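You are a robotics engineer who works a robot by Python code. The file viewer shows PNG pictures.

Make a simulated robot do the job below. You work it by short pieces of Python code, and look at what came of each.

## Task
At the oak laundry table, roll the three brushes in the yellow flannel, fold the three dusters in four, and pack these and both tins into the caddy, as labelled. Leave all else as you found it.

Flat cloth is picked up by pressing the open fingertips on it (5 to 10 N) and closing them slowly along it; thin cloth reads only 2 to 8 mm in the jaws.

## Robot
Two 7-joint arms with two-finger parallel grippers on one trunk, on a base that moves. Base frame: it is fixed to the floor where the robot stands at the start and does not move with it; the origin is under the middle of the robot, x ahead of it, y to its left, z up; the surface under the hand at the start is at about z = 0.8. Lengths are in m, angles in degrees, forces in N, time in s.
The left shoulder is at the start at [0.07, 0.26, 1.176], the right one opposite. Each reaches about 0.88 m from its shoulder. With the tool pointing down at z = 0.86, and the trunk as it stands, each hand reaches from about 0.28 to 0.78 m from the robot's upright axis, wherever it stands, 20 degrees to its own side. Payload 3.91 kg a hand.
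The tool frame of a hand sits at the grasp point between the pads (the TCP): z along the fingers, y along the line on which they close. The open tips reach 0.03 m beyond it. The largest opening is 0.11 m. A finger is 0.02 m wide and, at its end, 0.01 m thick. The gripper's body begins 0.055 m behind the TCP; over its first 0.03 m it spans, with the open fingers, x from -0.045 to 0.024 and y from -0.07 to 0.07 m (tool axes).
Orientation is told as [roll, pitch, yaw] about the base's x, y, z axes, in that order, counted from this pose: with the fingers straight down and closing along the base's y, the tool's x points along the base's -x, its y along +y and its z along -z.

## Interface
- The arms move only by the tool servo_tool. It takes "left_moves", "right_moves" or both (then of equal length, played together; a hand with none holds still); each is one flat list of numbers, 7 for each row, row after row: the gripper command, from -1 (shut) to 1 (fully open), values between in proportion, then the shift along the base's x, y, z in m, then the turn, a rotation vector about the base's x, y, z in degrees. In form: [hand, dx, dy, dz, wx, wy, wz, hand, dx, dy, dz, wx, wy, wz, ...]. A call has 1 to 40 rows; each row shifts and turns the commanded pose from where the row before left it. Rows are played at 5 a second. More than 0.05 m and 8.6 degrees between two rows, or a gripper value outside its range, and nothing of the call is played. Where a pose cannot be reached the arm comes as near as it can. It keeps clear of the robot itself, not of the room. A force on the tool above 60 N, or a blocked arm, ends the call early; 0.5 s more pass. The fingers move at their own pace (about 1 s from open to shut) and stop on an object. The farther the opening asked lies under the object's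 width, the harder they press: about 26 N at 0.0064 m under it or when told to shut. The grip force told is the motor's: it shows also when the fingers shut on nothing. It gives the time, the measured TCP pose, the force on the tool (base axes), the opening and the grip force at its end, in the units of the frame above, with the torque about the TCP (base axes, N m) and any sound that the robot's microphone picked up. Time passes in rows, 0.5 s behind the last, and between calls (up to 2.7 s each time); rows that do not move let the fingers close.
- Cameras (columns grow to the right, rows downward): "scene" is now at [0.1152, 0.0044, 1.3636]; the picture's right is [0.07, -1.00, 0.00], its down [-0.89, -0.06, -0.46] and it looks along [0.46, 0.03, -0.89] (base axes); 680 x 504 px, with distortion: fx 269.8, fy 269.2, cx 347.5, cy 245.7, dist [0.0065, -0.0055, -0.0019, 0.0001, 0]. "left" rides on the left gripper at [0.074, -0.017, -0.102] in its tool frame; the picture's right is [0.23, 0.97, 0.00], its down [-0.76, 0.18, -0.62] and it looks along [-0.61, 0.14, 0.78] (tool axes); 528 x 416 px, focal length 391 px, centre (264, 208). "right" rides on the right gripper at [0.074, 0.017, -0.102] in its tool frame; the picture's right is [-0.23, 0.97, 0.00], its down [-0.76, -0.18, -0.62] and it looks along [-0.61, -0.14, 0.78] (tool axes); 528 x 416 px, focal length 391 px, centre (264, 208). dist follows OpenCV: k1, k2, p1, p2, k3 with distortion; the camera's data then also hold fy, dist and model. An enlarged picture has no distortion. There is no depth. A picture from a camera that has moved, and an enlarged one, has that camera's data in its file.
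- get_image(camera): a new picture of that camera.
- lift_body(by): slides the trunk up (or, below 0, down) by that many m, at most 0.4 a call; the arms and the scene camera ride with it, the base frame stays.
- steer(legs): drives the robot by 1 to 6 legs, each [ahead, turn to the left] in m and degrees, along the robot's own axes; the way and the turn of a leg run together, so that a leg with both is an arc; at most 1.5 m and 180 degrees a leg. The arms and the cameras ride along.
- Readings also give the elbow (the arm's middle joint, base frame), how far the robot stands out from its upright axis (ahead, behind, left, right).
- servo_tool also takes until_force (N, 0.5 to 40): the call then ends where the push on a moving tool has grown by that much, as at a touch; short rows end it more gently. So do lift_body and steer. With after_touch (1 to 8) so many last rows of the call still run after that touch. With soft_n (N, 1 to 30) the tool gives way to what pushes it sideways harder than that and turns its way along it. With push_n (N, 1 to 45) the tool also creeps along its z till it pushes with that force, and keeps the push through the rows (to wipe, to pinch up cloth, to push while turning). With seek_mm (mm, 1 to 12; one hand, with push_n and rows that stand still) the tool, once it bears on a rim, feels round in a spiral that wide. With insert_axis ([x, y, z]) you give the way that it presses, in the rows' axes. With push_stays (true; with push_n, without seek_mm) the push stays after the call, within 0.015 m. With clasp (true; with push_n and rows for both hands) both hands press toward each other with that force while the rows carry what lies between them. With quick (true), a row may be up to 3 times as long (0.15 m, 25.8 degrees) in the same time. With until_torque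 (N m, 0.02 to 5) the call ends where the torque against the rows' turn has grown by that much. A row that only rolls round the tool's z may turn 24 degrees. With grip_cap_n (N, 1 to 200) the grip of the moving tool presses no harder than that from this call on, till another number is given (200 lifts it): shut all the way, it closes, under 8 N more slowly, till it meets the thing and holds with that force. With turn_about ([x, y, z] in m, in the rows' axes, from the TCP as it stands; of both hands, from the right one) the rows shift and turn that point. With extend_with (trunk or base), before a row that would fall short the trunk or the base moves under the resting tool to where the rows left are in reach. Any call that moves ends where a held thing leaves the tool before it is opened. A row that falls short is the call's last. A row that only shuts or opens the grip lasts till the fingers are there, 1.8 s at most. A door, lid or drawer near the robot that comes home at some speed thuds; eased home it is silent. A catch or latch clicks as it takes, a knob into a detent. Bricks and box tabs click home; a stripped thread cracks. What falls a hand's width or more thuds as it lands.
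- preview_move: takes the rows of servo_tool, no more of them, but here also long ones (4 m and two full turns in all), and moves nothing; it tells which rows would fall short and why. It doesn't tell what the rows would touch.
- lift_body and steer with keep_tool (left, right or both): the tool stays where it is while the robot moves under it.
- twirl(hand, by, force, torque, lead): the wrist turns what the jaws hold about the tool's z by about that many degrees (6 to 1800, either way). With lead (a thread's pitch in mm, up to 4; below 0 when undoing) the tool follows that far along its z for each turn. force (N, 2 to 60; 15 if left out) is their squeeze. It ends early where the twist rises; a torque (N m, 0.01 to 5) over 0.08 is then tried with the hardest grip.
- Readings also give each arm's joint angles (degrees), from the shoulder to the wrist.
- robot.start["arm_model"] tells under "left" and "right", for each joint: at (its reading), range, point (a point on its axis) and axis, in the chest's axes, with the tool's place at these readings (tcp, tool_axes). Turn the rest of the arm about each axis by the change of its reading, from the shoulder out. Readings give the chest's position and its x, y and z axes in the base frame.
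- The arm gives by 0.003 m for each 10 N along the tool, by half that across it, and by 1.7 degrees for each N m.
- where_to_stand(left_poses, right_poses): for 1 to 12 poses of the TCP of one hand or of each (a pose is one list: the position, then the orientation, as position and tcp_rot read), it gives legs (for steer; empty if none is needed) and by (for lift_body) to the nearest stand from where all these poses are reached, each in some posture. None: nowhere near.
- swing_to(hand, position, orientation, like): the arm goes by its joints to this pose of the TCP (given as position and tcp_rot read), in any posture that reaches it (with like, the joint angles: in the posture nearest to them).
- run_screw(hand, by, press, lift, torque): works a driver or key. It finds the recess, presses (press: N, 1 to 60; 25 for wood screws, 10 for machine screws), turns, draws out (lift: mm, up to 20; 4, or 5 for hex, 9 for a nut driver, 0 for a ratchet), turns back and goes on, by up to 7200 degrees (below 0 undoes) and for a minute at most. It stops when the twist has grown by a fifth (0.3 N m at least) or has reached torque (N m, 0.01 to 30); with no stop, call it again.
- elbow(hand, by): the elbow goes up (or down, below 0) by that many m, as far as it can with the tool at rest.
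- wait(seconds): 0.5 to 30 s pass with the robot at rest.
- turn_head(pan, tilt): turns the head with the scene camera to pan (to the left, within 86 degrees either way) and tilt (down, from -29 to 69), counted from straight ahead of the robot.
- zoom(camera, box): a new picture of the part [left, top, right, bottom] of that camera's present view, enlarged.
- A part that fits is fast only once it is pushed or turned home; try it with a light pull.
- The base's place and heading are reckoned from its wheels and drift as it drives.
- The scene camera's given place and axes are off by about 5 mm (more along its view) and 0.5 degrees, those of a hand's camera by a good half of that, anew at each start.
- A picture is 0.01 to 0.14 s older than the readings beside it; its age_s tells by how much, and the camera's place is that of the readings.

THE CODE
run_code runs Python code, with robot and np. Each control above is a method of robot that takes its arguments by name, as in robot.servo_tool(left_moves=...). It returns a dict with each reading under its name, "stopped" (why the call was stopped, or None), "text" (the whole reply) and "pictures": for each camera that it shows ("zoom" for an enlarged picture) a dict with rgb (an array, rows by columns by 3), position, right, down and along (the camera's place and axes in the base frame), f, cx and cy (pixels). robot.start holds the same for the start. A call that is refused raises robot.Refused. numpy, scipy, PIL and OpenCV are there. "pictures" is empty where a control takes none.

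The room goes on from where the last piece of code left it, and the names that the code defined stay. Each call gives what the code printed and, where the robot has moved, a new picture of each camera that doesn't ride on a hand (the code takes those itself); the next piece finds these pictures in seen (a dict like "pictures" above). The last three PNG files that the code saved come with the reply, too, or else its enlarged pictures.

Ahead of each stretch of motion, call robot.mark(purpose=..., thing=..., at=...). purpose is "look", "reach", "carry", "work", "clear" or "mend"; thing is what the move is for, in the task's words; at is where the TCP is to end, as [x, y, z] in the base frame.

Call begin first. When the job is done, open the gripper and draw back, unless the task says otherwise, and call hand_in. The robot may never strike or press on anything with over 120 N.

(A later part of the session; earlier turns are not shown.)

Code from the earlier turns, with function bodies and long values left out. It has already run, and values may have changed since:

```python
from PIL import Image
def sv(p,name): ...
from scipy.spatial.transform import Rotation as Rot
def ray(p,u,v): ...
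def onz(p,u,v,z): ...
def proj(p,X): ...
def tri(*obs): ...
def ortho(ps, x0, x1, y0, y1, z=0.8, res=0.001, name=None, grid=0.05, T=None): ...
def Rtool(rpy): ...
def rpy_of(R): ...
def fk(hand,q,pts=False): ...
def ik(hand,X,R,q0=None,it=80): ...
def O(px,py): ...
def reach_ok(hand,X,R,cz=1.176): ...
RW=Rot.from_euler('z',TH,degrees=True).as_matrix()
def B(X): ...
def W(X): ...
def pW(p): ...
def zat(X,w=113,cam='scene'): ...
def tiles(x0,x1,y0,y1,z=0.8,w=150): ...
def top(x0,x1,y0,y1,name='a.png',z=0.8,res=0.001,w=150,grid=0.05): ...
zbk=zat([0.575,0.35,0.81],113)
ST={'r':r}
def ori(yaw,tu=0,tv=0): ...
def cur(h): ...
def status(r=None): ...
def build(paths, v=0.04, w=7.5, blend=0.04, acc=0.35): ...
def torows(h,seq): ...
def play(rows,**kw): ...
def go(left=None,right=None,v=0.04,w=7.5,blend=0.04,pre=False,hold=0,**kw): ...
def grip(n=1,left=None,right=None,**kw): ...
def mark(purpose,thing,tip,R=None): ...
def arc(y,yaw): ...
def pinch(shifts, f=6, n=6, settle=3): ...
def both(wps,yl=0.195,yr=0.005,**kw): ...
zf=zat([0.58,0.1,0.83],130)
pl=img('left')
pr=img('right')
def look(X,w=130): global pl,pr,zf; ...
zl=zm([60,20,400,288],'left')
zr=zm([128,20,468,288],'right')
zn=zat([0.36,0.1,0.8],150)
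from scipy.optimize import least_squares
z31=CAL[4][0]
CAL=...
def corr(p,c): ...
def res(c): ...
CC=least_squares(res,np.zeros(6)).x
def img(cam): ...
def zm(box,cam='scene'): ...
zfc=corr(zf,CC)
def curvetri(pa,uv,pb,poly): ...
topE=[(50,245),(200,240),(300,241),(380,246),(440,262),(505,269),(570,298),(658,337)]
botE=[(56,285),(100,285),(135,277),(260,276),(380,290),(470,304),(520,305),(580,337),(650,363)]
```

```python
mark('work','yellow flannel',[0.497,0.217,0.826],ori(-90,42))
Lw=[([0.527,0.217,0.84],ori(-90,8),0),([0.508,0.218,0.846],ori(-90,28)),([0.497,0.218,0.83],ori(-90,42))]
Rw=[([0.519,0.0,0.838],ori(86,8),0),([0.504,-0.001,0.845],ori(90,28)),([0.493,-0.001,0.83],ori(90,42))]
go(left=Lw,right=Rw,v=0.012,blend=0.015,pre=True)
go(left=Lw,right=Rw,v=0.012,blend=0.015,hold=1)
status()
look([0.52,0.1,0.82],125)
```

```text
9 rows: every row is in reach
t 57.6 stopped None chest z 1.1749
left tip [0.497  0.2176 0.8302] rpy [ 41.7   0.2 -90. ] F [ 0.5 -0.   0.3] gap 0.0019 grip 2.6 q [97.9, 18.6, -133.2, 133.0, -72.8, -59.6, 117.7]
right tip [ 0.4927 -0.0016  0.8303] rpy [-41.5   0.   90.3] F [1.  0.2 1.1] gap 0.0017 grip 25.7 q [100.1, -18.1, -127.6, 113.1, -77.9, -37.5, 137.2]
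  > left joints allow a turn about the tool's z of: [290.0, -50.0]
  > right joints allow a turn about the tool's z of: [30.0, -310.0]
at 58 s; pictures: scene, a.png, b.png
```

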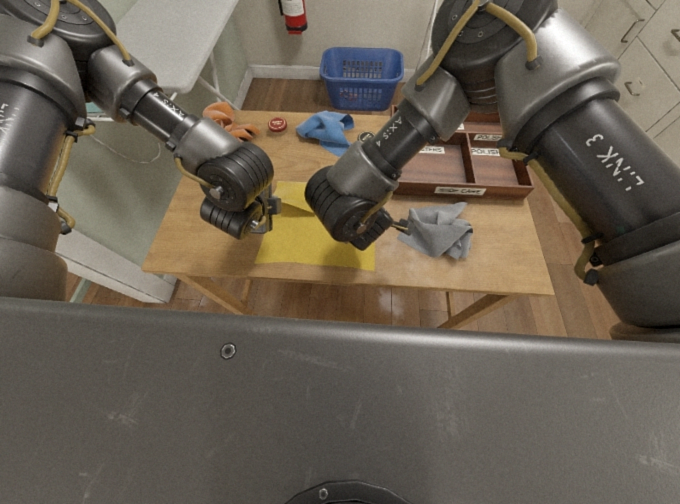

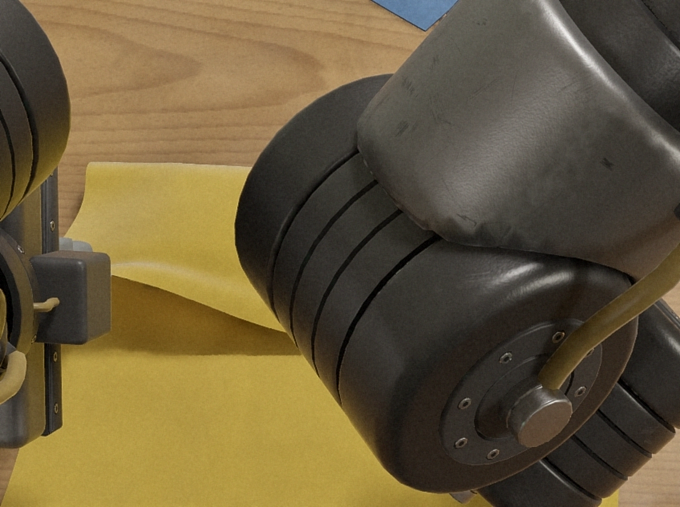

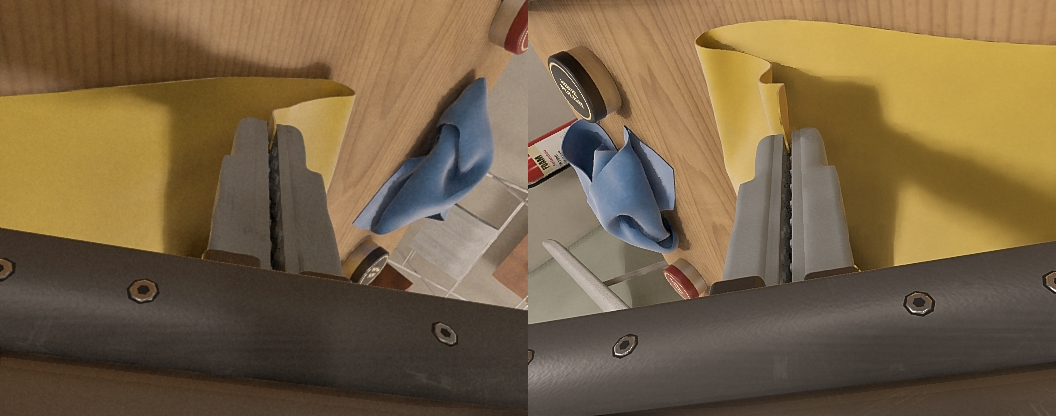

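```python
mark('clear','yellow flannel',[0.47,0.217,0.807])
both([(0.496,0.821,38,0.0)],v=0.008,yl=0.217,yr=-0.001)
grip(1,left=0.02,right=0.02)
both([(0.489,0.812,20,0.02),(0.466,0.806,4,0.02)],v=0.01,blend=0.01,yl=0.217,yr=-0.001)
mark('reach','yellow flannel',[0.365,0.195,0.82])
both([(0.44,0.835,0,0.026),(0.37,0.835,0,0.03),(0.365,0.82,0,0.03)],v=0.035,blend=0.03,yl=0.2,yr=0.005)
status()
look([0.50,0.1,0.82],150)
```

```text
t 62.9 stopped None chest z 1.1761
left tip [0.3644 0.1997 0.82  ] rpy [ -0.2   0.1 -89.9] F [ 0.1 -0.1  0.1] gap 0.031 grip 0.0 q [99.7, 25.8, -120.7, 134.2, -64.6, -11.3, 103.3]
right tip [0.364  0.0042 0.8195] rpy [-0.3 -0.1 90.2] F [ 0.1  0.  -0.3] gap 0.0296 grip 0.1 q [97.8, -5.7, -112.8, 114.5, -65.4, -2.7, 118.1]
  > left joints allow a turn about the tool's z of: [270.0, -60.0]
  > right joints allow a turn about the tool's z of: [50.0, -290.0]
at 63 s; pictures: scene, a.png, b.png
```

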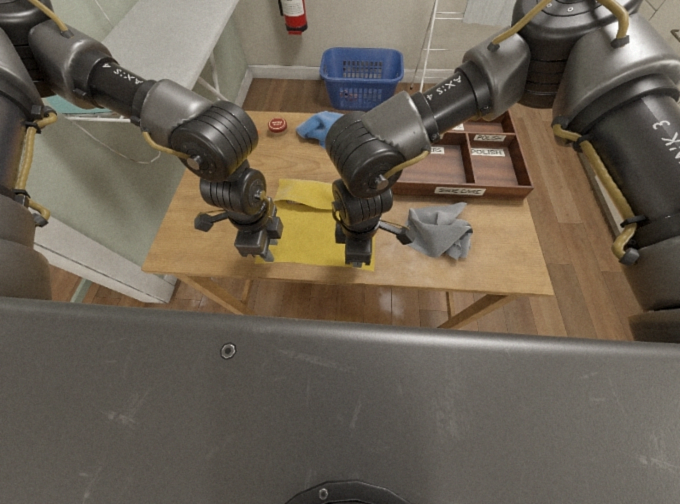

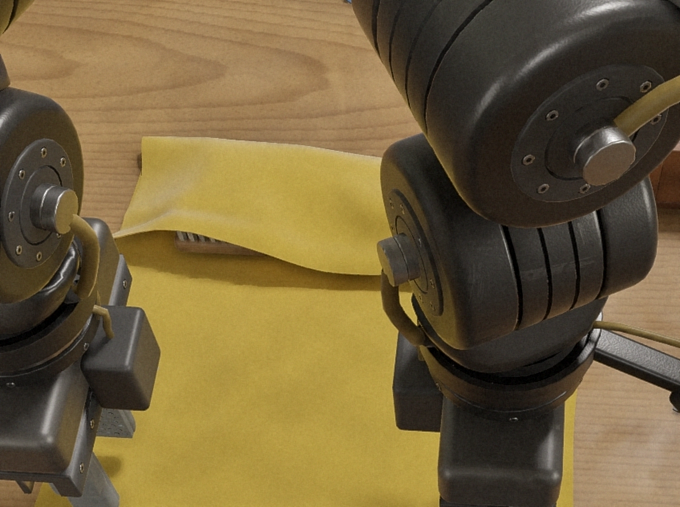

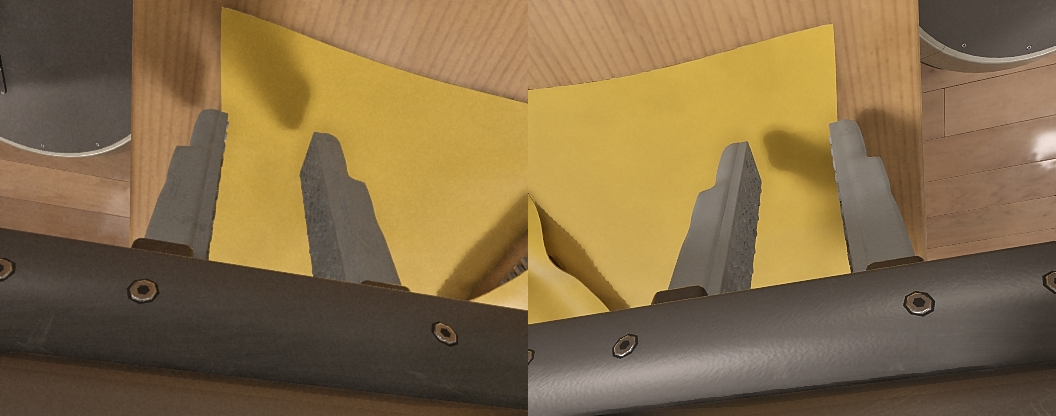

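```python
for uv in[(222,8),(221,60),(221,105)]:print(onz(pl,*uv,0.801))
for uv in[(305,25),(307,70),(309,115)]:print(onz(pr,*uv,0.801))
for uv in[(142,137),(260,143),(378,157)]:print('far',onz(zf,*uv,0.815),onz(zf,*uv,0.825))
for uv in[(176,246),(240,253)]:print('white near bottom',onz(zf,*uv,0.802))
for uv in[(113,236),(180,230),(330,273),(378,275)]:print('edge',onz(zf,*uv,0.808),onz(zf,*uv,0.825))
def arc2(y,yaw): return [([0.376,y,0.801],ori(yaw),0),([0.39,y,0.86],),([0.46,y,0.918],),([0.53,y,0.905],ori(yaw,-8)),([0.585,y,0.85],ori(yaw,-14)),([0.596,y,0.808],ori(yaw,-14)),([0.64,y,0.804],ori(yaw,0))]
go(left=arc2(0.2,-90),right=arc2(0.005,90),pre=True)
```

```text
[0.3408 0.2385 0.801 ]
[0.3434 0.2206 0.801 ]
[0.3464 0.2027 0.801 ]
[ 0.3404 -0.031   0.801 ]
[ 0.3422 -0.0148  0.801 ]
[0.3443 0.0039 0.801 ]
far [0.5791 0.224  0.815 ] [0.5705 0.22   0.825 ]
far [0.579  0.1549 0.815 ] [0.5704 0.1522 0.825 ]
far [0.5731 0.0858 0.815 ] [0.5646 0.0844 0.825 ]
white near bottom [0.5128 0.195  0.802 ]
white near bottom [0.5103 0.1583 0.802 ]
edge [0.513  0.2295 0.808 ] [0.5006 0.2227 0.825 ]
edge [0.5195 0.1927 0.808 ] [0.507 0.187 0.825]
edge [0.4959 0.1051 0.808 ] [0.4841 0.1021 0.825 ]
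edge [0.4963 0.0786 0.808 ] [0.4845 0.0764 0.825 ]
12 rows: right hand would fall short: row 10 (row 10: joint 2, 3 at its end (1 is at the shoulder); short by 0.012 m and 1.0 degrees; another posture of the arm reaches the last pose; with extend_with the robot looks for a place from which the rows are in reach)
at 63 s; pictures: scene
```

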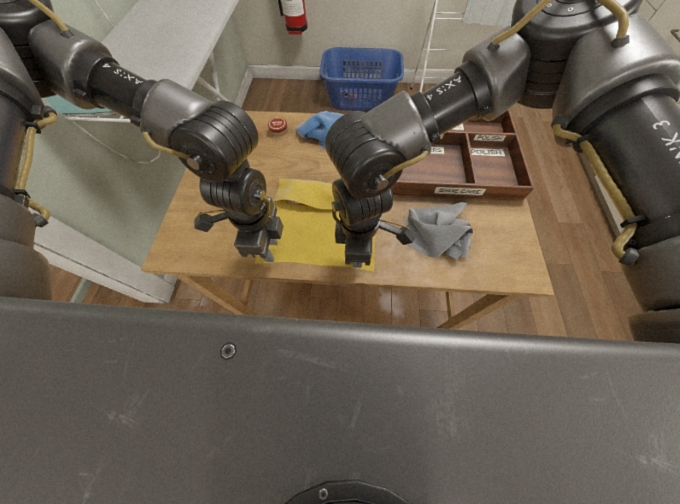

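```python
mark('reach','yellow flannel',[0.3655,0.2,0.801])
go(left=[([0.3655,0.2,0.8025],ori(-90),None,0.015)],right=[([0.3635,0.004,0.8025],ori(90),None,0.015)])
mark('work','yellow flannel',[0.592,0.2,0.815])
pinch({'left':[0.014,0,0],'right':[0.014,0,0]},n=5,settle=2)
status()
look([0.45,0.1,0.82],170)
def arc2(y,yaw,tv): return [([0.383,y,0.83],ori(yaw),0),([0.41,y,0.878],),([0.455,y,0.913],),([0.51,y,0.919],ori(yaw,-3,tv/2)),([0.562,y,0.895],ori(yaw,-6,tv)),([0.59,y,0.852],ori(yaw,-8,tv))]
go(left=arc2(0.2,-90,0),right=arc2(0.004,90,10),pre=True)
```

```text
t 65.6 stopped None chest z 1.176
left tip [0.3791 0.1997 0.8012] rpy [ -0.1   0.  -90.2] F [-1.5  0.2  5.3] gap 0.0017 grip 25.7 q [97.0, 26.2, -121.0, 129.4, -64.0, -12.0, 98.2]
right tip [0.3767 0.0041 0.801 ] rpy [-0.2  0.1 89.9] F [-1.   0.6  5.9] gap 0.0021 grip 8.7 q [95.5, -5.4, -114.5, 110.5, -64.8, -3.4, 114.3]
  > left joints allow a turn about the tool's z of: [270.0, -70.0]
  > right joints allow a turn about the tool's z of: [60.0, -290.0]
9 rows: every row is in reach
at 66 s; pictures: scene, a.png, b.png
```

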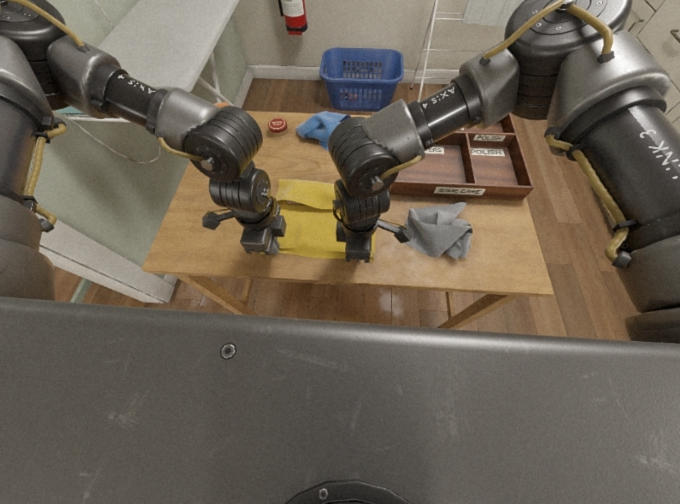

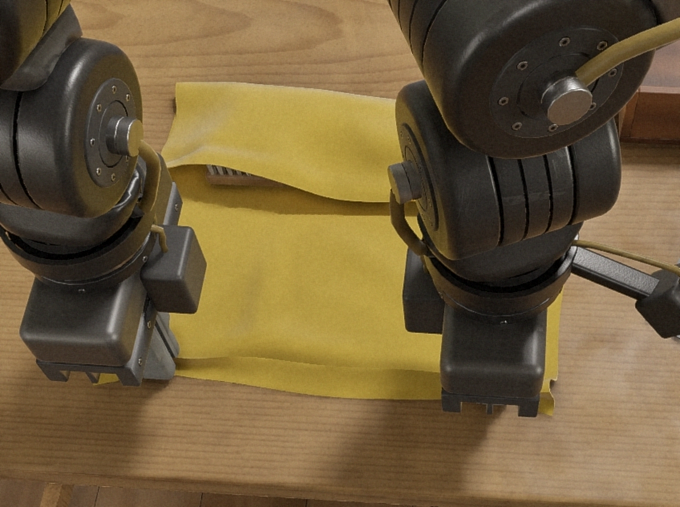

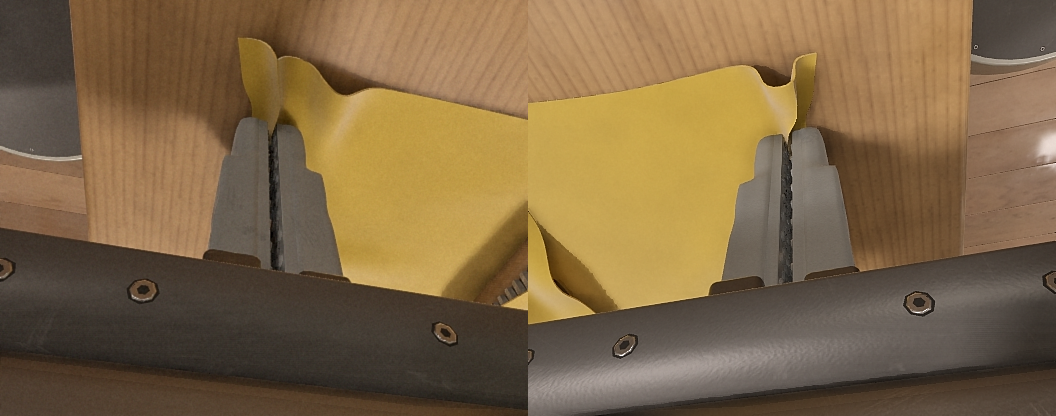

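```python
go(left=arc2(0.2,-90,0),right=arc2(0.004,90,10),v=0.02,blend=0.03,hold=1)
status()
look([0.53,0.1,0.82],140)
```

```text
t 69.6 stopped None chest z 1.1753
left tip [0.5904 0.2    0.8498] rpy [ -7.5   0.  -89.9] F [ 0.1 -0.7  0. ] gap 0.0017 grip 26.0 q [101.1, 13.6, -124.3, 71.6, -67.1, 26.2, 57.7]
right tip [0.5917 0.0041 0.8498] rpy [ 8.2 -9.8 89.3] F [-0.1  0.9  0. ] gap 0.0021 grip 8.5 q [97.3, -5.7, -121.0, 56.3, -60.1, 34.6, 68.3]
  > left joints allow a turn about the tool's z of: [240.0, -120.0]
  > right joints allow a turn about the tool's z of: [120.0, -260.0]
at 70 s; pictures: scene, a.png, b.png
```

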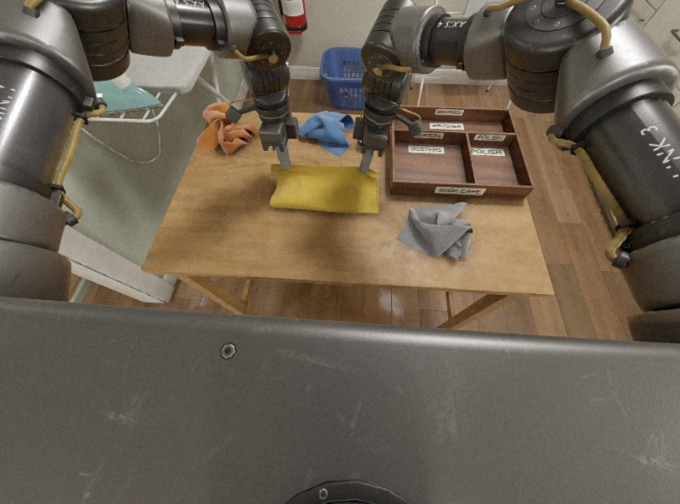

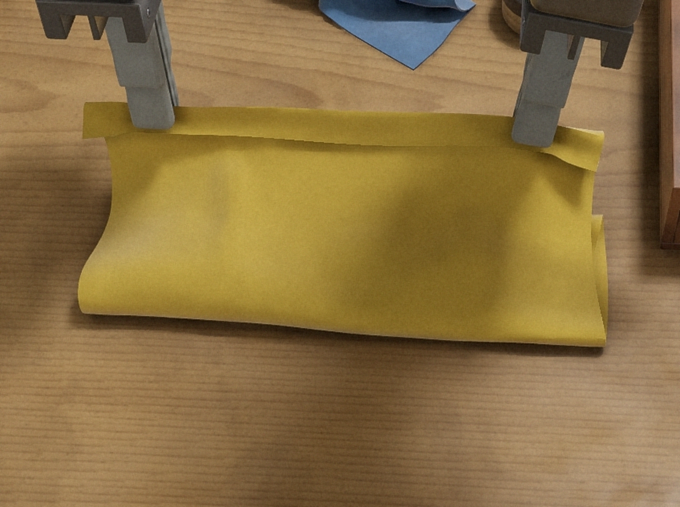

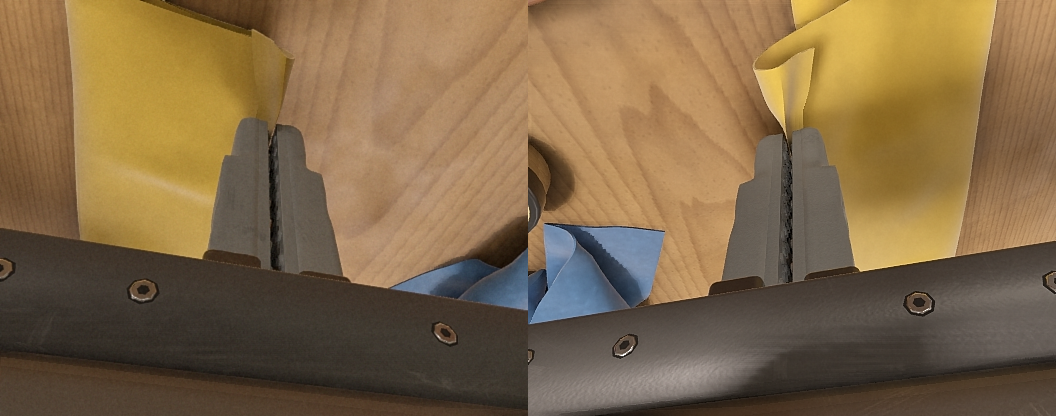

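```python
for uv in[(80,308),(330,328),(605,343)]:print('fold',onz(zf,*uv,0.808))
print(tri((zf,85,103),(pl,293,59)),tri((zf,83,138),(pl,252,30)),tri((zf,598,170),(pr,815-528,48)))
mark('work','yellow flannel',[0.612,0.2,0.808])
Lw=[([0.607,0.2,0.832],ori(-90,-6)),([0.612,0.2,0.809],ori(-90,-4))]
Rw=[([0.607,0.004,0.832],ori(90,-6,8)),([0.612,0.004,0.809],ori(90,-4,5))]
go(left=Lw,right=Rw,v=0.01,blend=0.015,hold=1)
status()
look([0.55,0.1,0.82],140)
```

```text
fold [0.495  0.2319 0.808 ]
fold [0.4911 0.1016 0.808 ]
fold [ 0.4911 -0.0385  0.808 ]
(array([0.5923, 0.2358, 0.8544]), [0.0015, 0.0015]) (array([0.5772, 0.2373, 0.8439]), [0.0005, 0.0005]) (array([ 0.5742, -0.0293,  0.8428]), [0.001, 0.001])
t 71.4 stopped None chest z 1.1753
left tip [0.6128 0.2004 0.8096] rpy [ -4.5   0.1 -89.8] F [-0.  -0.9  0. ] gap 0.0017 grip 25.9 q [96.4, 11.8, -125.6, 65.6, -63.3, 23.0, 55.8]
right tip [0.6116 0.0039 0.8088] rpy [ 3.8 -5.1 89.9] F [-0.   1.2  0.2] gap 0.0021 grip 9.1 q [93.3, -11.4, -126.9, 47.8, -58.9, 32.4, 66.6]
  > left joints allow a turn about the tool's z of: [240.0, -130.0]
  > right joints allow a turn about the tool's z of: [130.0, -260.0]
at 71 s; pictures: scene, a.png, b.png
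```

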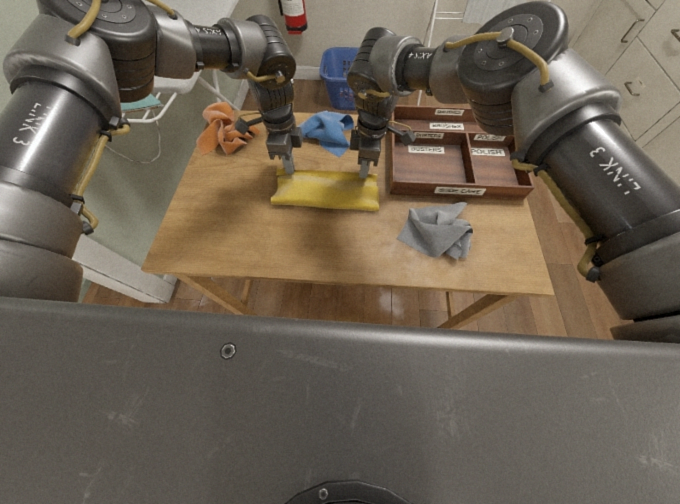

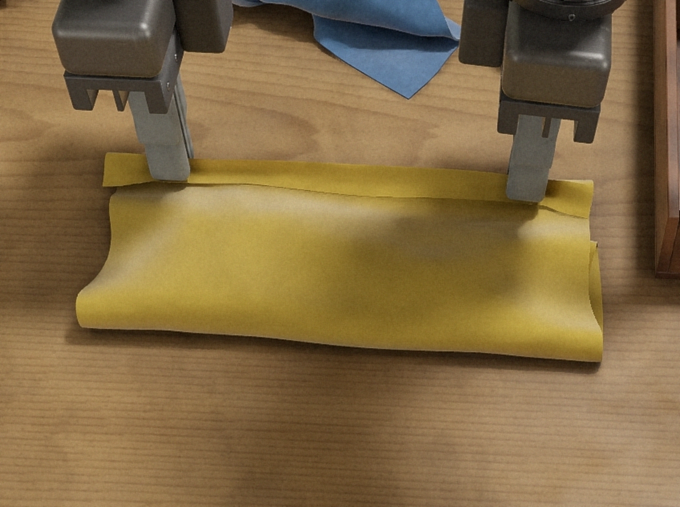

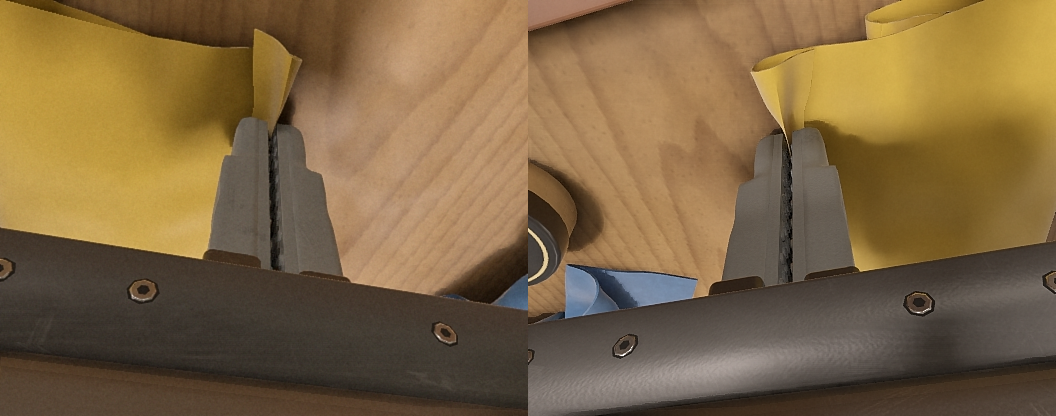

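```python
for uv in[(78,322),(330,343),(603,358)]:print('fold',onz(zf,*uv,0.808))
mark('work','yellow flannel',[0.668,0.2,0.804])
go(left=[([0.619,0.2,0.808],ori(-90,4),0.018),([0.620,0.2,0.8055],ori(-90,10),0.018)],right=[([0.618,0.004,0.808],ori(90,4,3),0.018),([0.619,0.004,0.8055],ori(90,10,2),0.018)],v=0.004,w=5,blend=0.003)
d=RW@np.array([0.007,0,0]);g=0.018/0.055-1
rows=np.array([[g,0,0,0,0,0,0]]*1+[[g,*d,0,0,0]]*7)
play({'left':rows,'right':rows},push_n=2.5)
status()
look([0.58,0.1,0.82],140)
```

```text
fold [0.5047 0.2323 0.808 ]
fold [0.5    0.1001 0.808 ]
fold [ 0.4999 -0.0398  0.808 ]
t 74.8 stopped None chest z 1.176
left tip [0.6692 0.1996 0.8048] rpy [ 10.1   0.2 -90.2] F [-0.7  0.2  2.2] gap 0.0181 grip 0.1 q [95.7, 13.4, -125.1, 67.1, -54.7, 9.1, 57.5]
right tip [0.6682 0.004  0.8048] rpy [-9.6 -1.9 90.3] F [0.3 0.1 0.3] gap 0.0181 grip 0.0 q [92.2, -14.1, -129.9, 43.2, -54.9, 21.9, 67.3]
  > left joints allow a turn about the tool's z of: [240.0, -130.0]
  > right joints allow a turn about the tool's z of: [140.0, -250.0]
at 75 s; pictures: scene, a.png, b.png
```

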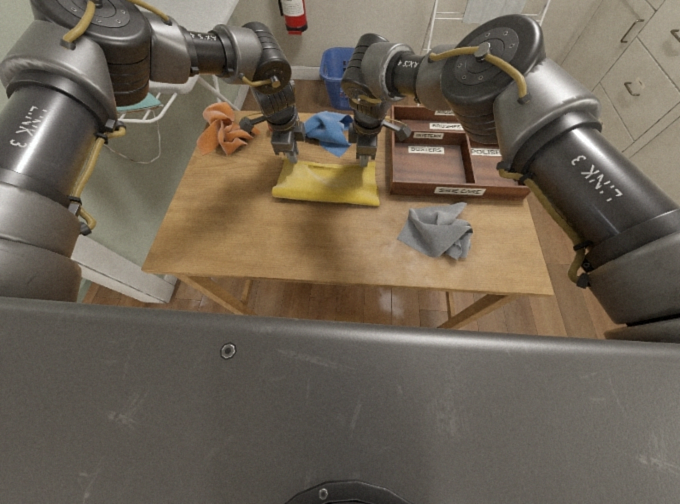

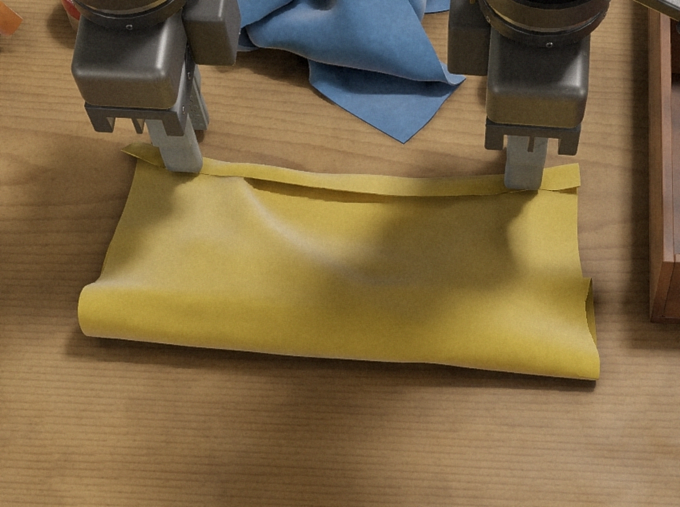

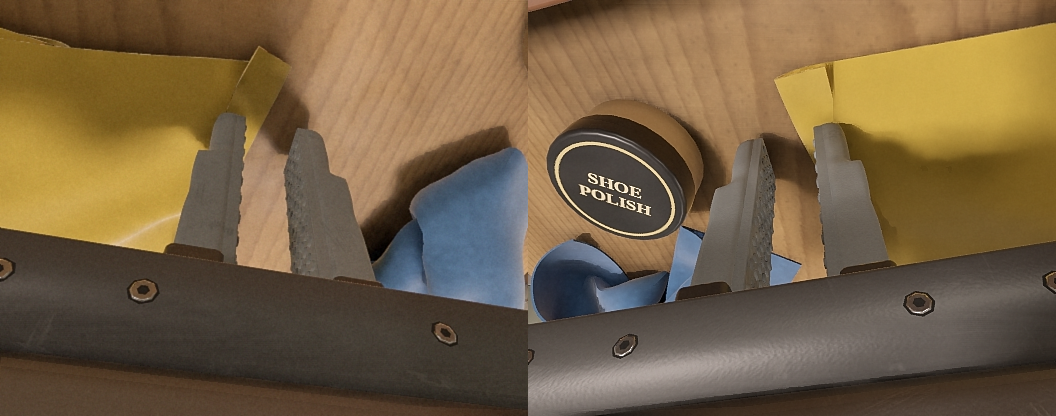

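```python
z1=zat([0.57,0.2,0.81],70);z2=zat([0.57,0.0,0.81],70)
Image.fromarray(np.hstack([z1['rgb'],z2['rgb']])).save('a.png')
ortho(zf,0.48,0.72,-0.08,0.28,z=0.805,res=0.0004,name='b.png',grid=0.02);
print(onz(pl,258,47,0.806),onz(pl,289,64,0.806),onz(pl,230,110,0.805),onz(pr,303,63,0.805),onz(pr,247,77,0.805),onz(pr,306,120,0.805))
```

```text
[0.6594 0.2348 0.806 ] [0.6709 0.2312 0.806 ] [0.6545 0.2117 0.805 ] [ 0.6471 -0.0258  0.805 ] [ 0.6666 -0.0242  0.805 ] [ 0.6494 -0.0052  0.805 ]
at 75 s; pictures: a.png, b.png
```

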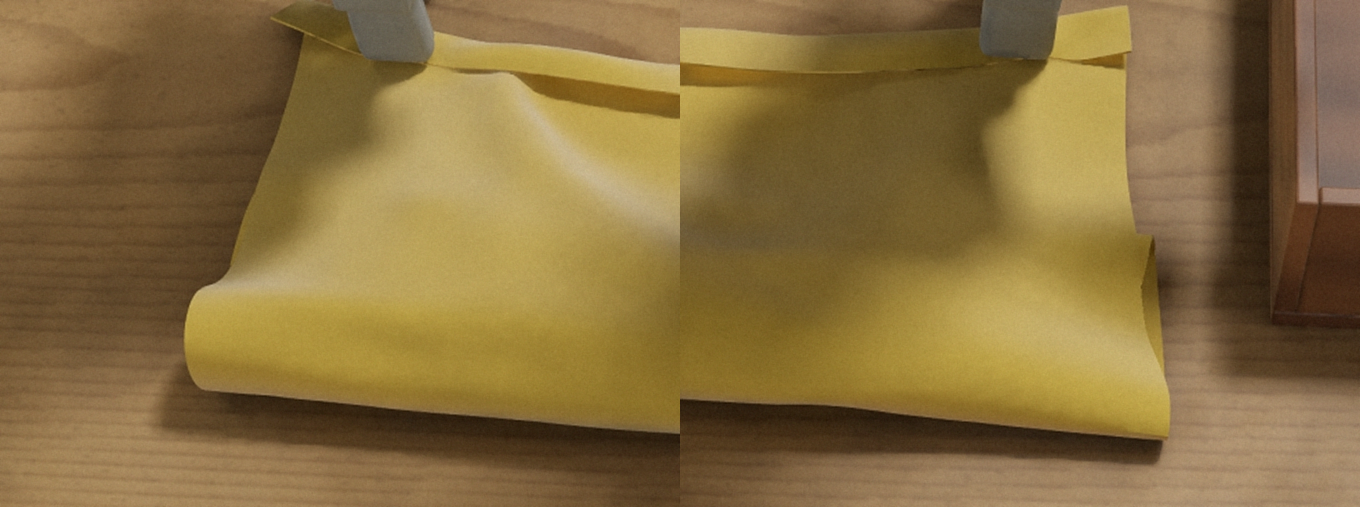

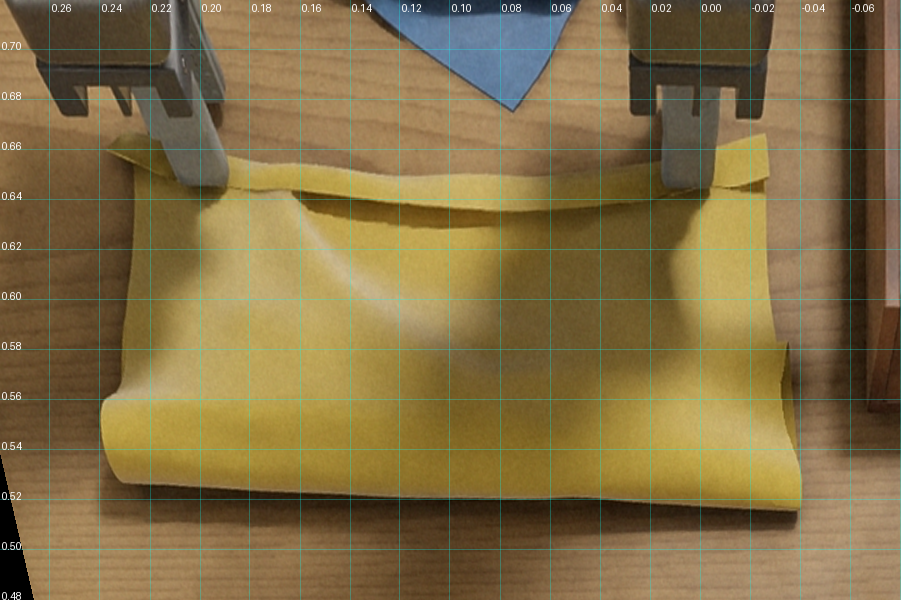

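```python
Lw=[([0.664,0.198,0.825],ori(-90,10),0.012),([0.63,0.165,0.828],ori(-90,5,-10),0.0),([0.622,0.145,0.8068],ori(-90,5,-14),0.0,0.012),([0.640,0.145,0.8062],None,None,0.008),([0.678,0.155,0.8055],ori(-90,10,-12),None,0.01)]
Rw=[([0.663,0.006,0.825],ori(90,10,2),0.012),([0.628,0.03,0.828],ori(90,5,10),0.0),([0.619,0.045,0.8068],ori(90,5,14),0.0,0.012),([0.637,0.045,0.8062],None,None,0.008),([0.675,0.04,0.8055],ori(90,10,12),None,0.01)]
go(left=Lw,right=Rw,v=0.02,blend=0.008,pre=True)
```

```text
13 rows: every row is in reach
at 75 s; pictures: scene
```

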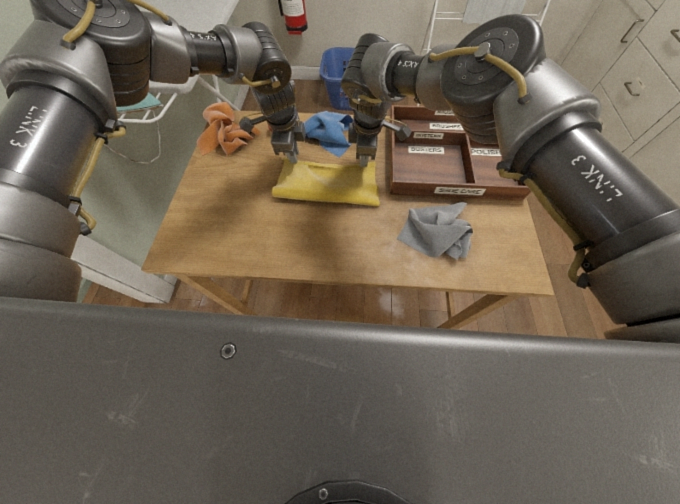

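```python
Lw=[([0.664,0.198,0.825],ori(-90,10),0.012),([0.63,0.15,0.828],ori(-90,5,-10),0.0),([0.625,0.135,0.816],ori(-90,5,-14),0.0)]
Rw=[([0.663,0.006,0.825],ori(90,10,2),0.012),([0.625,0.035,0.828],ori(90,5,10),0.0),([0.620,0.043,0.816],ori(90,5,14),0.0)]
mark('mend','yellow flannel',[0.678,0.15,0.806])
go(left=Lw,right=Rw,v=0.025,blend=0.012)
Lw=[([0.625,0.135,0.8068],),([0.642,0.135,0.8062],),([0.678,0.15,0.8055],ori(-90,10,-12))]
Rw=[([0.620,0.043,0.8068],),([0.638,0.043,0.8062],),([0.675,0.04,0.8055],ori(90,10,12))]
go(left=Lw,right=Rw,v=0.005,blend=0.004,until_force=5)
status()
look([0.58,0.1,0.82],140)
```

```text
t 79.9 stopped None chest z 1.1768
left tip [0.6776 0.1499 0.8053] rpy [  9.8 -11.9 -91.4] F [-0.6  0.3 -0.7] gap 0.0 grip 20.5 q [92.9, 14.6, -120.3, 64.4, -48.2, 14.1, 55.9]
right tip [0.6745 0.0396 0.8053] rpy [ -9.8 -12.2  91. ] F [0.3 0.1 0.1] gap 0.0 grip 20.8 q [89.9, -11.2, -123.1, 42.9, -49.5, 20.6, 65.6]
  > left joints allow a turn about the tool's z of: [240.0, -140.0]
  > right joints allow a turn about the tool's z of: [210.0, -260.0]
at 80 s; pictures: scene, a.png, b.png
```

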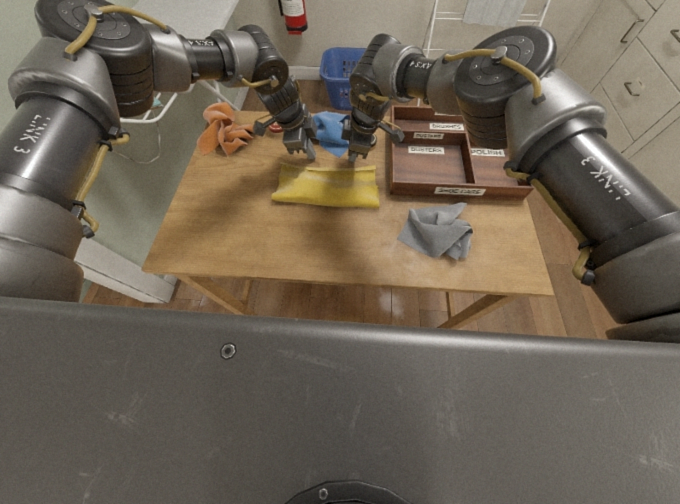

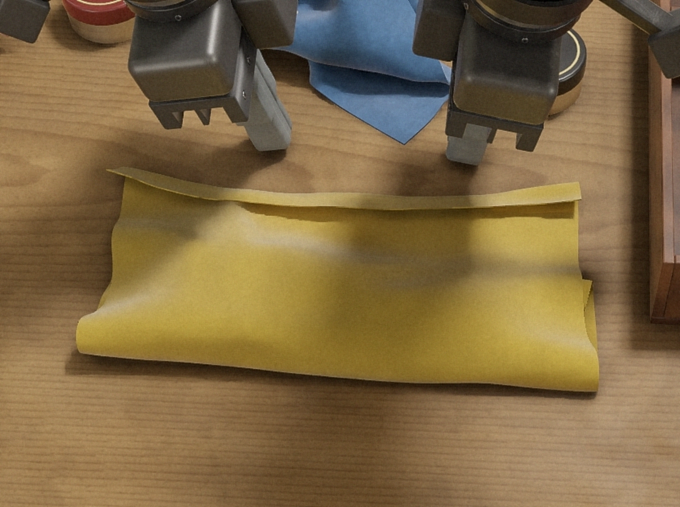

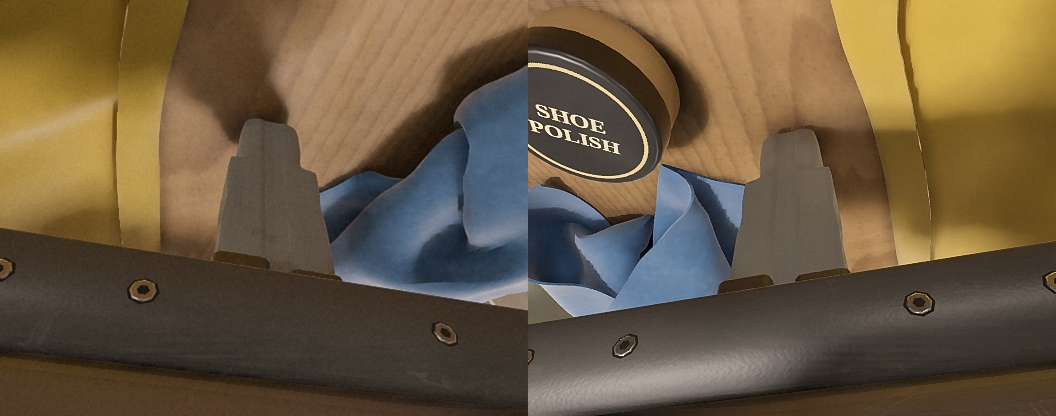

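```python
mark('reach','yellow flannel with the brushes',[0.558,0.105,0.805])
Lw=[([0.668,0.15,0.85],ori(-90,6,-6),0.03),([0.565,0.11,0.87],ori(-90),0.11),([0.559,0.105,0.845],ori(-90),0.11)]
Rw=[([0.655,0.02,0.875],ori(90,6,6),0.02),([0.50,-0.24,0.94],ori(90),0.05),([0.48,-0.27,0.94],ori(90),0.05)]
go(left=Lw,right=Rw,v=0.04,blend=0.04)
status()
look([0.56,0.1,0.82],140)
ortho(pl,0.48,0.68,0.0,0.2,z=0.808,res=0.0004,name='c.png',grid=0.02);
prg=pr
```

```text
t 83.0 stopped None chest z 1.1756
left tip [0.5597 0.1044 0.8452] rpy [  0.2  -0.1 -89.8] F [0.3 0.1 0. ] gap 0.1096 grip 0.0 q [100.0, 9.2, -116.6, 84.9, -65.7, 11.8, 76.0]
right tip [ 0.4805 -0.2708  0.9396] rpy [-0.1  0.1 90. ] F [ 0.1  0.3 -0.1] gap 0.0509 grip 0.1 q [115.7, 37.5, -117.3, 115.9, -71.4, 13.2, 75.9]
  > left joints allow a turn about the tool's z of: [260.0, -100.0]
  > right joints allow a turn about the tool's z of: [90.0, -250.0]
at 83 s; pictures: scene, a.png, b.png, c.png
```

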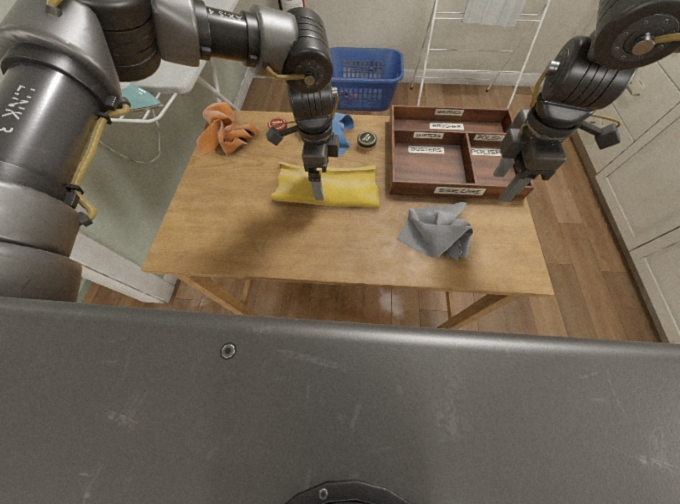

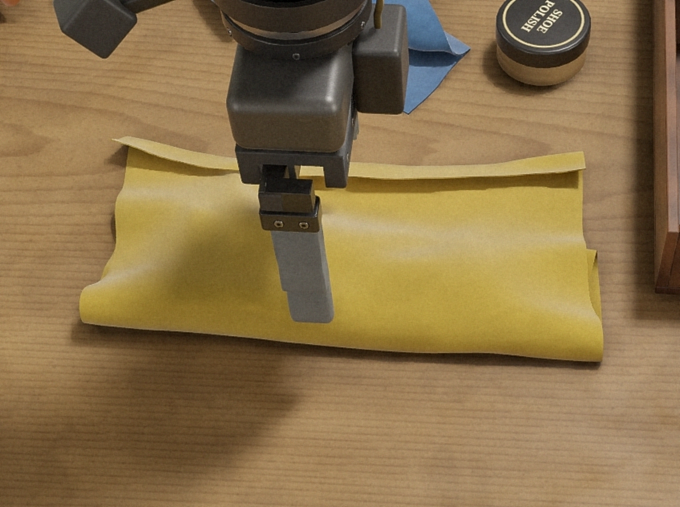

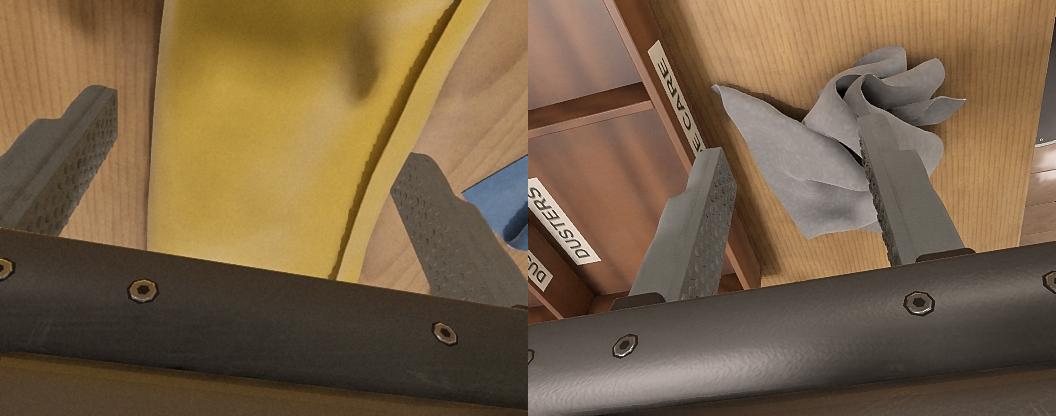

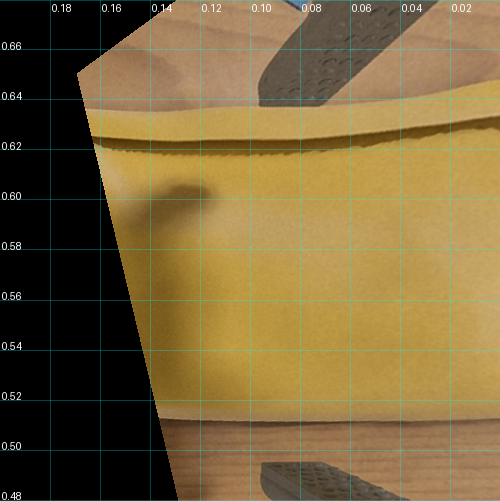

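```python
go(left=[([0.557,0.105,0.828],None,0.102)],v=0.015)
go(left=[([0.557,0.105,0.8045],None,0.102)],v=0.005,until_force=4)
status()
if not ST['r']['stopped']:
    mark('work','yellow flannel with the brushes',[0.557,0.105,0.8045])
    grip(8,left=0.03,grip_cap_n=12)
    grip(2,left=0.03)
    status()
look([0.56,0.1,0.82],140)
```

```text
t 85.5 stopped None chest z 1.1756
left tip [0.5575 0.1043 0.8043] rpy [  0.1  -0.1 -89.8] F [0.2 0.1 0.1] gap 0.1017 grip 0.0 q [95.5, 8.5, -117.8, 82.8, -63.6, 8.6, 74.9]
right tip [ 0.4806 -0.2704  0.9397] rpy [-0.1  0.1 90. ] F [0.4 0.1 0. ] gap 0.0509 grip 0.0 q [115.7, 37.5, -117.3, 115.8, -71.4, 13.2, 75.9]
  > left joints allow a turn about the tool's z of: [260.0, -100.0]
t 89.9 stopped None chest z 1.1756
left tip [0.5576 0.104  0.804 ] rpy [ -0.   -0.1 -89.8] F [-0.   0.1  0.3] gap 0.0555 grip 10.4 q [95.4, 8.4, -117.8, 82.5, -63.7, 8.7, 74.7]
right tip [ 0.4806 -0.2704  0.9397] rpy [-0.1  0.1 90. ] F [ 0.2  0.2 -0.3] gap 0.0509 grip 0.0 q [115.7, 37.5, -117.3, 115.8, -71.4, 13.2, 75.9]
  > left joints allow a turn about the tool's z of: [260.0, -100.0]
at 90 s; pictures: scene, a.png, b.png
```

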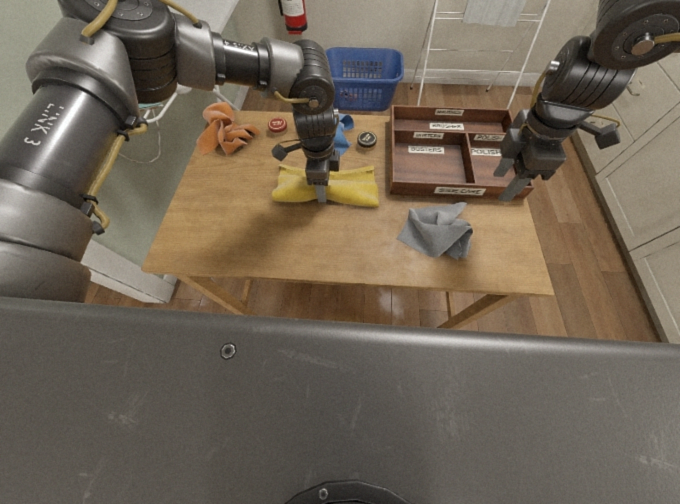

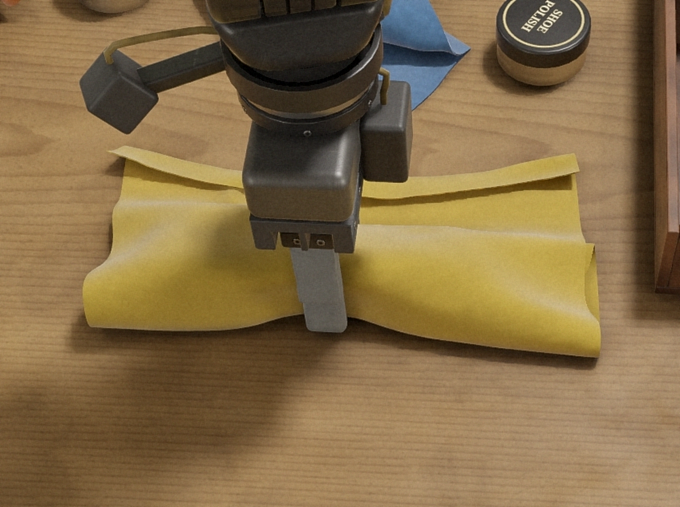

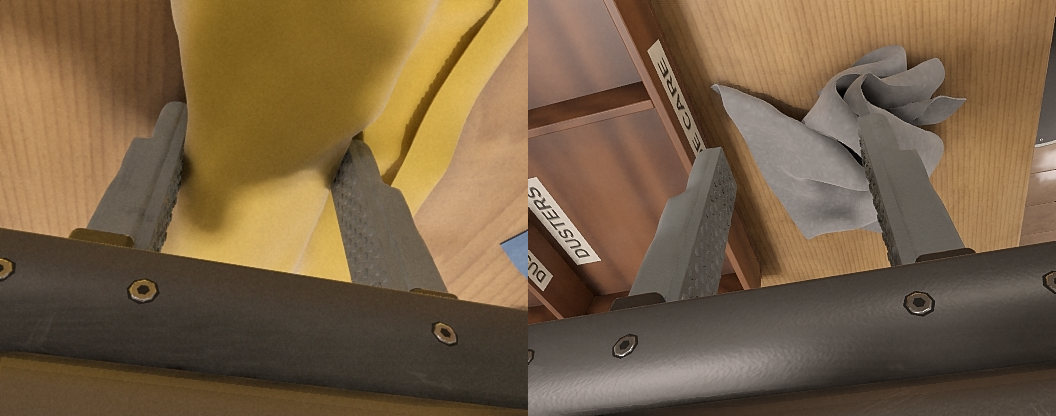

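```python
mark('work','yellow flannel with the brushes',[0.617,0.105,0.807])
go(left=[([0.562,0.105,0.84],None,0.03),([0.558,0.105,0.878],ori(-90,12))],v=0.015,blend=0.02,hold=1)
status()
look([0.56,0.1,0.86],160)
```

```text
t 91.7 stopped None chest z 1.174
left tip [0.5574 0.1049 0.8784] rpy [ 12.1   0.2 -89.8] F [ 0.   0.  -0.8] gap 0.0553 grip 12.3 q [104.6, 12.0, -114.9, 99.3, -65.7, -1.5, 86.4]
right tip [ 0.4805 -0.2704  0.9397] rpy [-0.1  0.1 90. ] F [0.4 0.1 0.2] gap 0.0509 grip 0.0 q [115.9, 37.5, -117.2, 115.8, -71.5, 13.4, 75.9]
  > left joints allow a turn about the tool's z of: [270.0, -90.0]
at 94 s; pictures: scene, a.png, b.png
```

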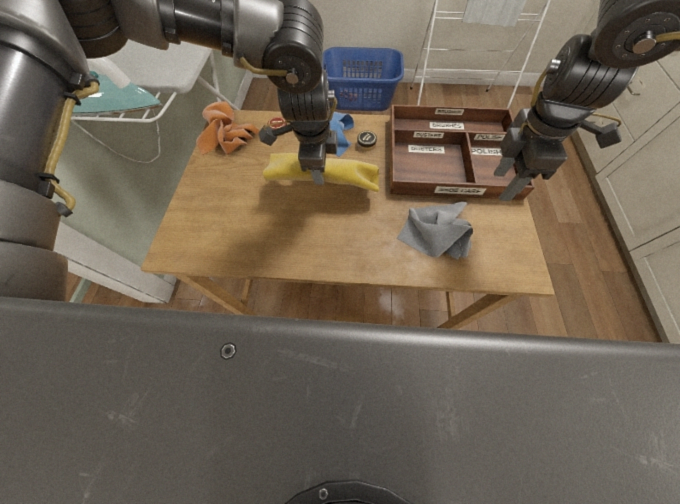

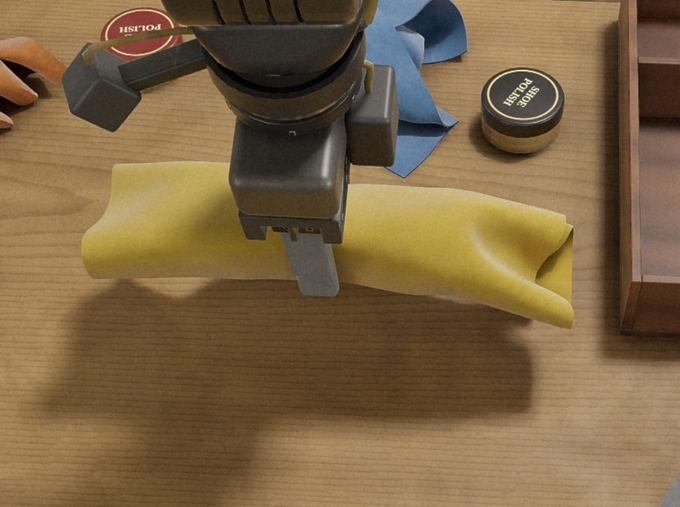

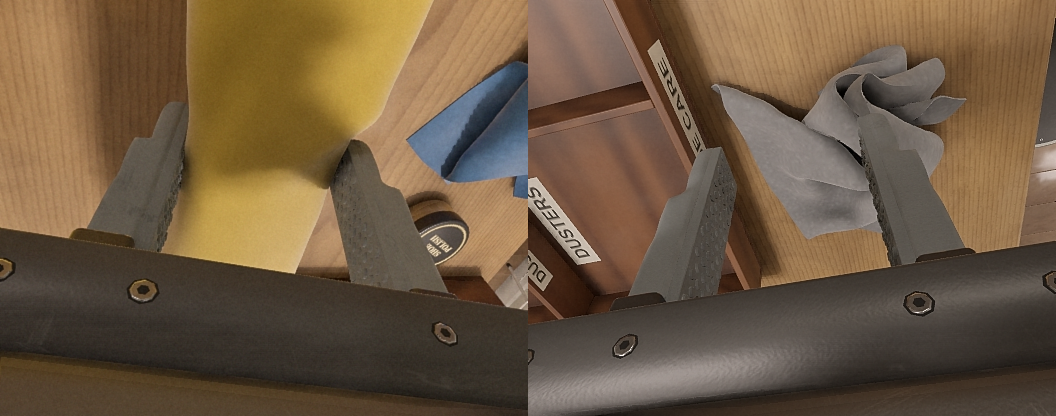

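```python
go(left=[([0.558,0.105,0.853],ori(-90,10)),([0.585,0.105,0.828],ori(-90,2)),([0.616,0.105,0.813],ori(-90,-2)),([0.619,0.105,0.8075],ori(-90,0))],v=0.01,blend=0.015,hold=1)
status()
look([0.60,0.1,0.82],140)
```

```text
t 96.5 stopped None chest z 1.174
left tip [0.6187 0.1052 0.8087] rpy [  0.1  -0.4 -90.3] F [-0.3 -0.1  1. ] gap 0.0551 grip 12.4 q [94.9, 2.8, -121.4, 63.0, -63.3, 18.2, 62.7]
right tip [ 0.4801 -0.2704  0.94  ] rpy [-0.2  0.1 90. ] F [ 0.1 -0.2 -0.1] gap 0.0509 grip 0.0 q [115.9, 37.5, -117.2, 115.8, -71.5, 13.4, 75.9]
  > left joints allow a turn about the tool's z of: [250.0, -120.0]
at 97 s; pictures: scene, a.png, b.png
```

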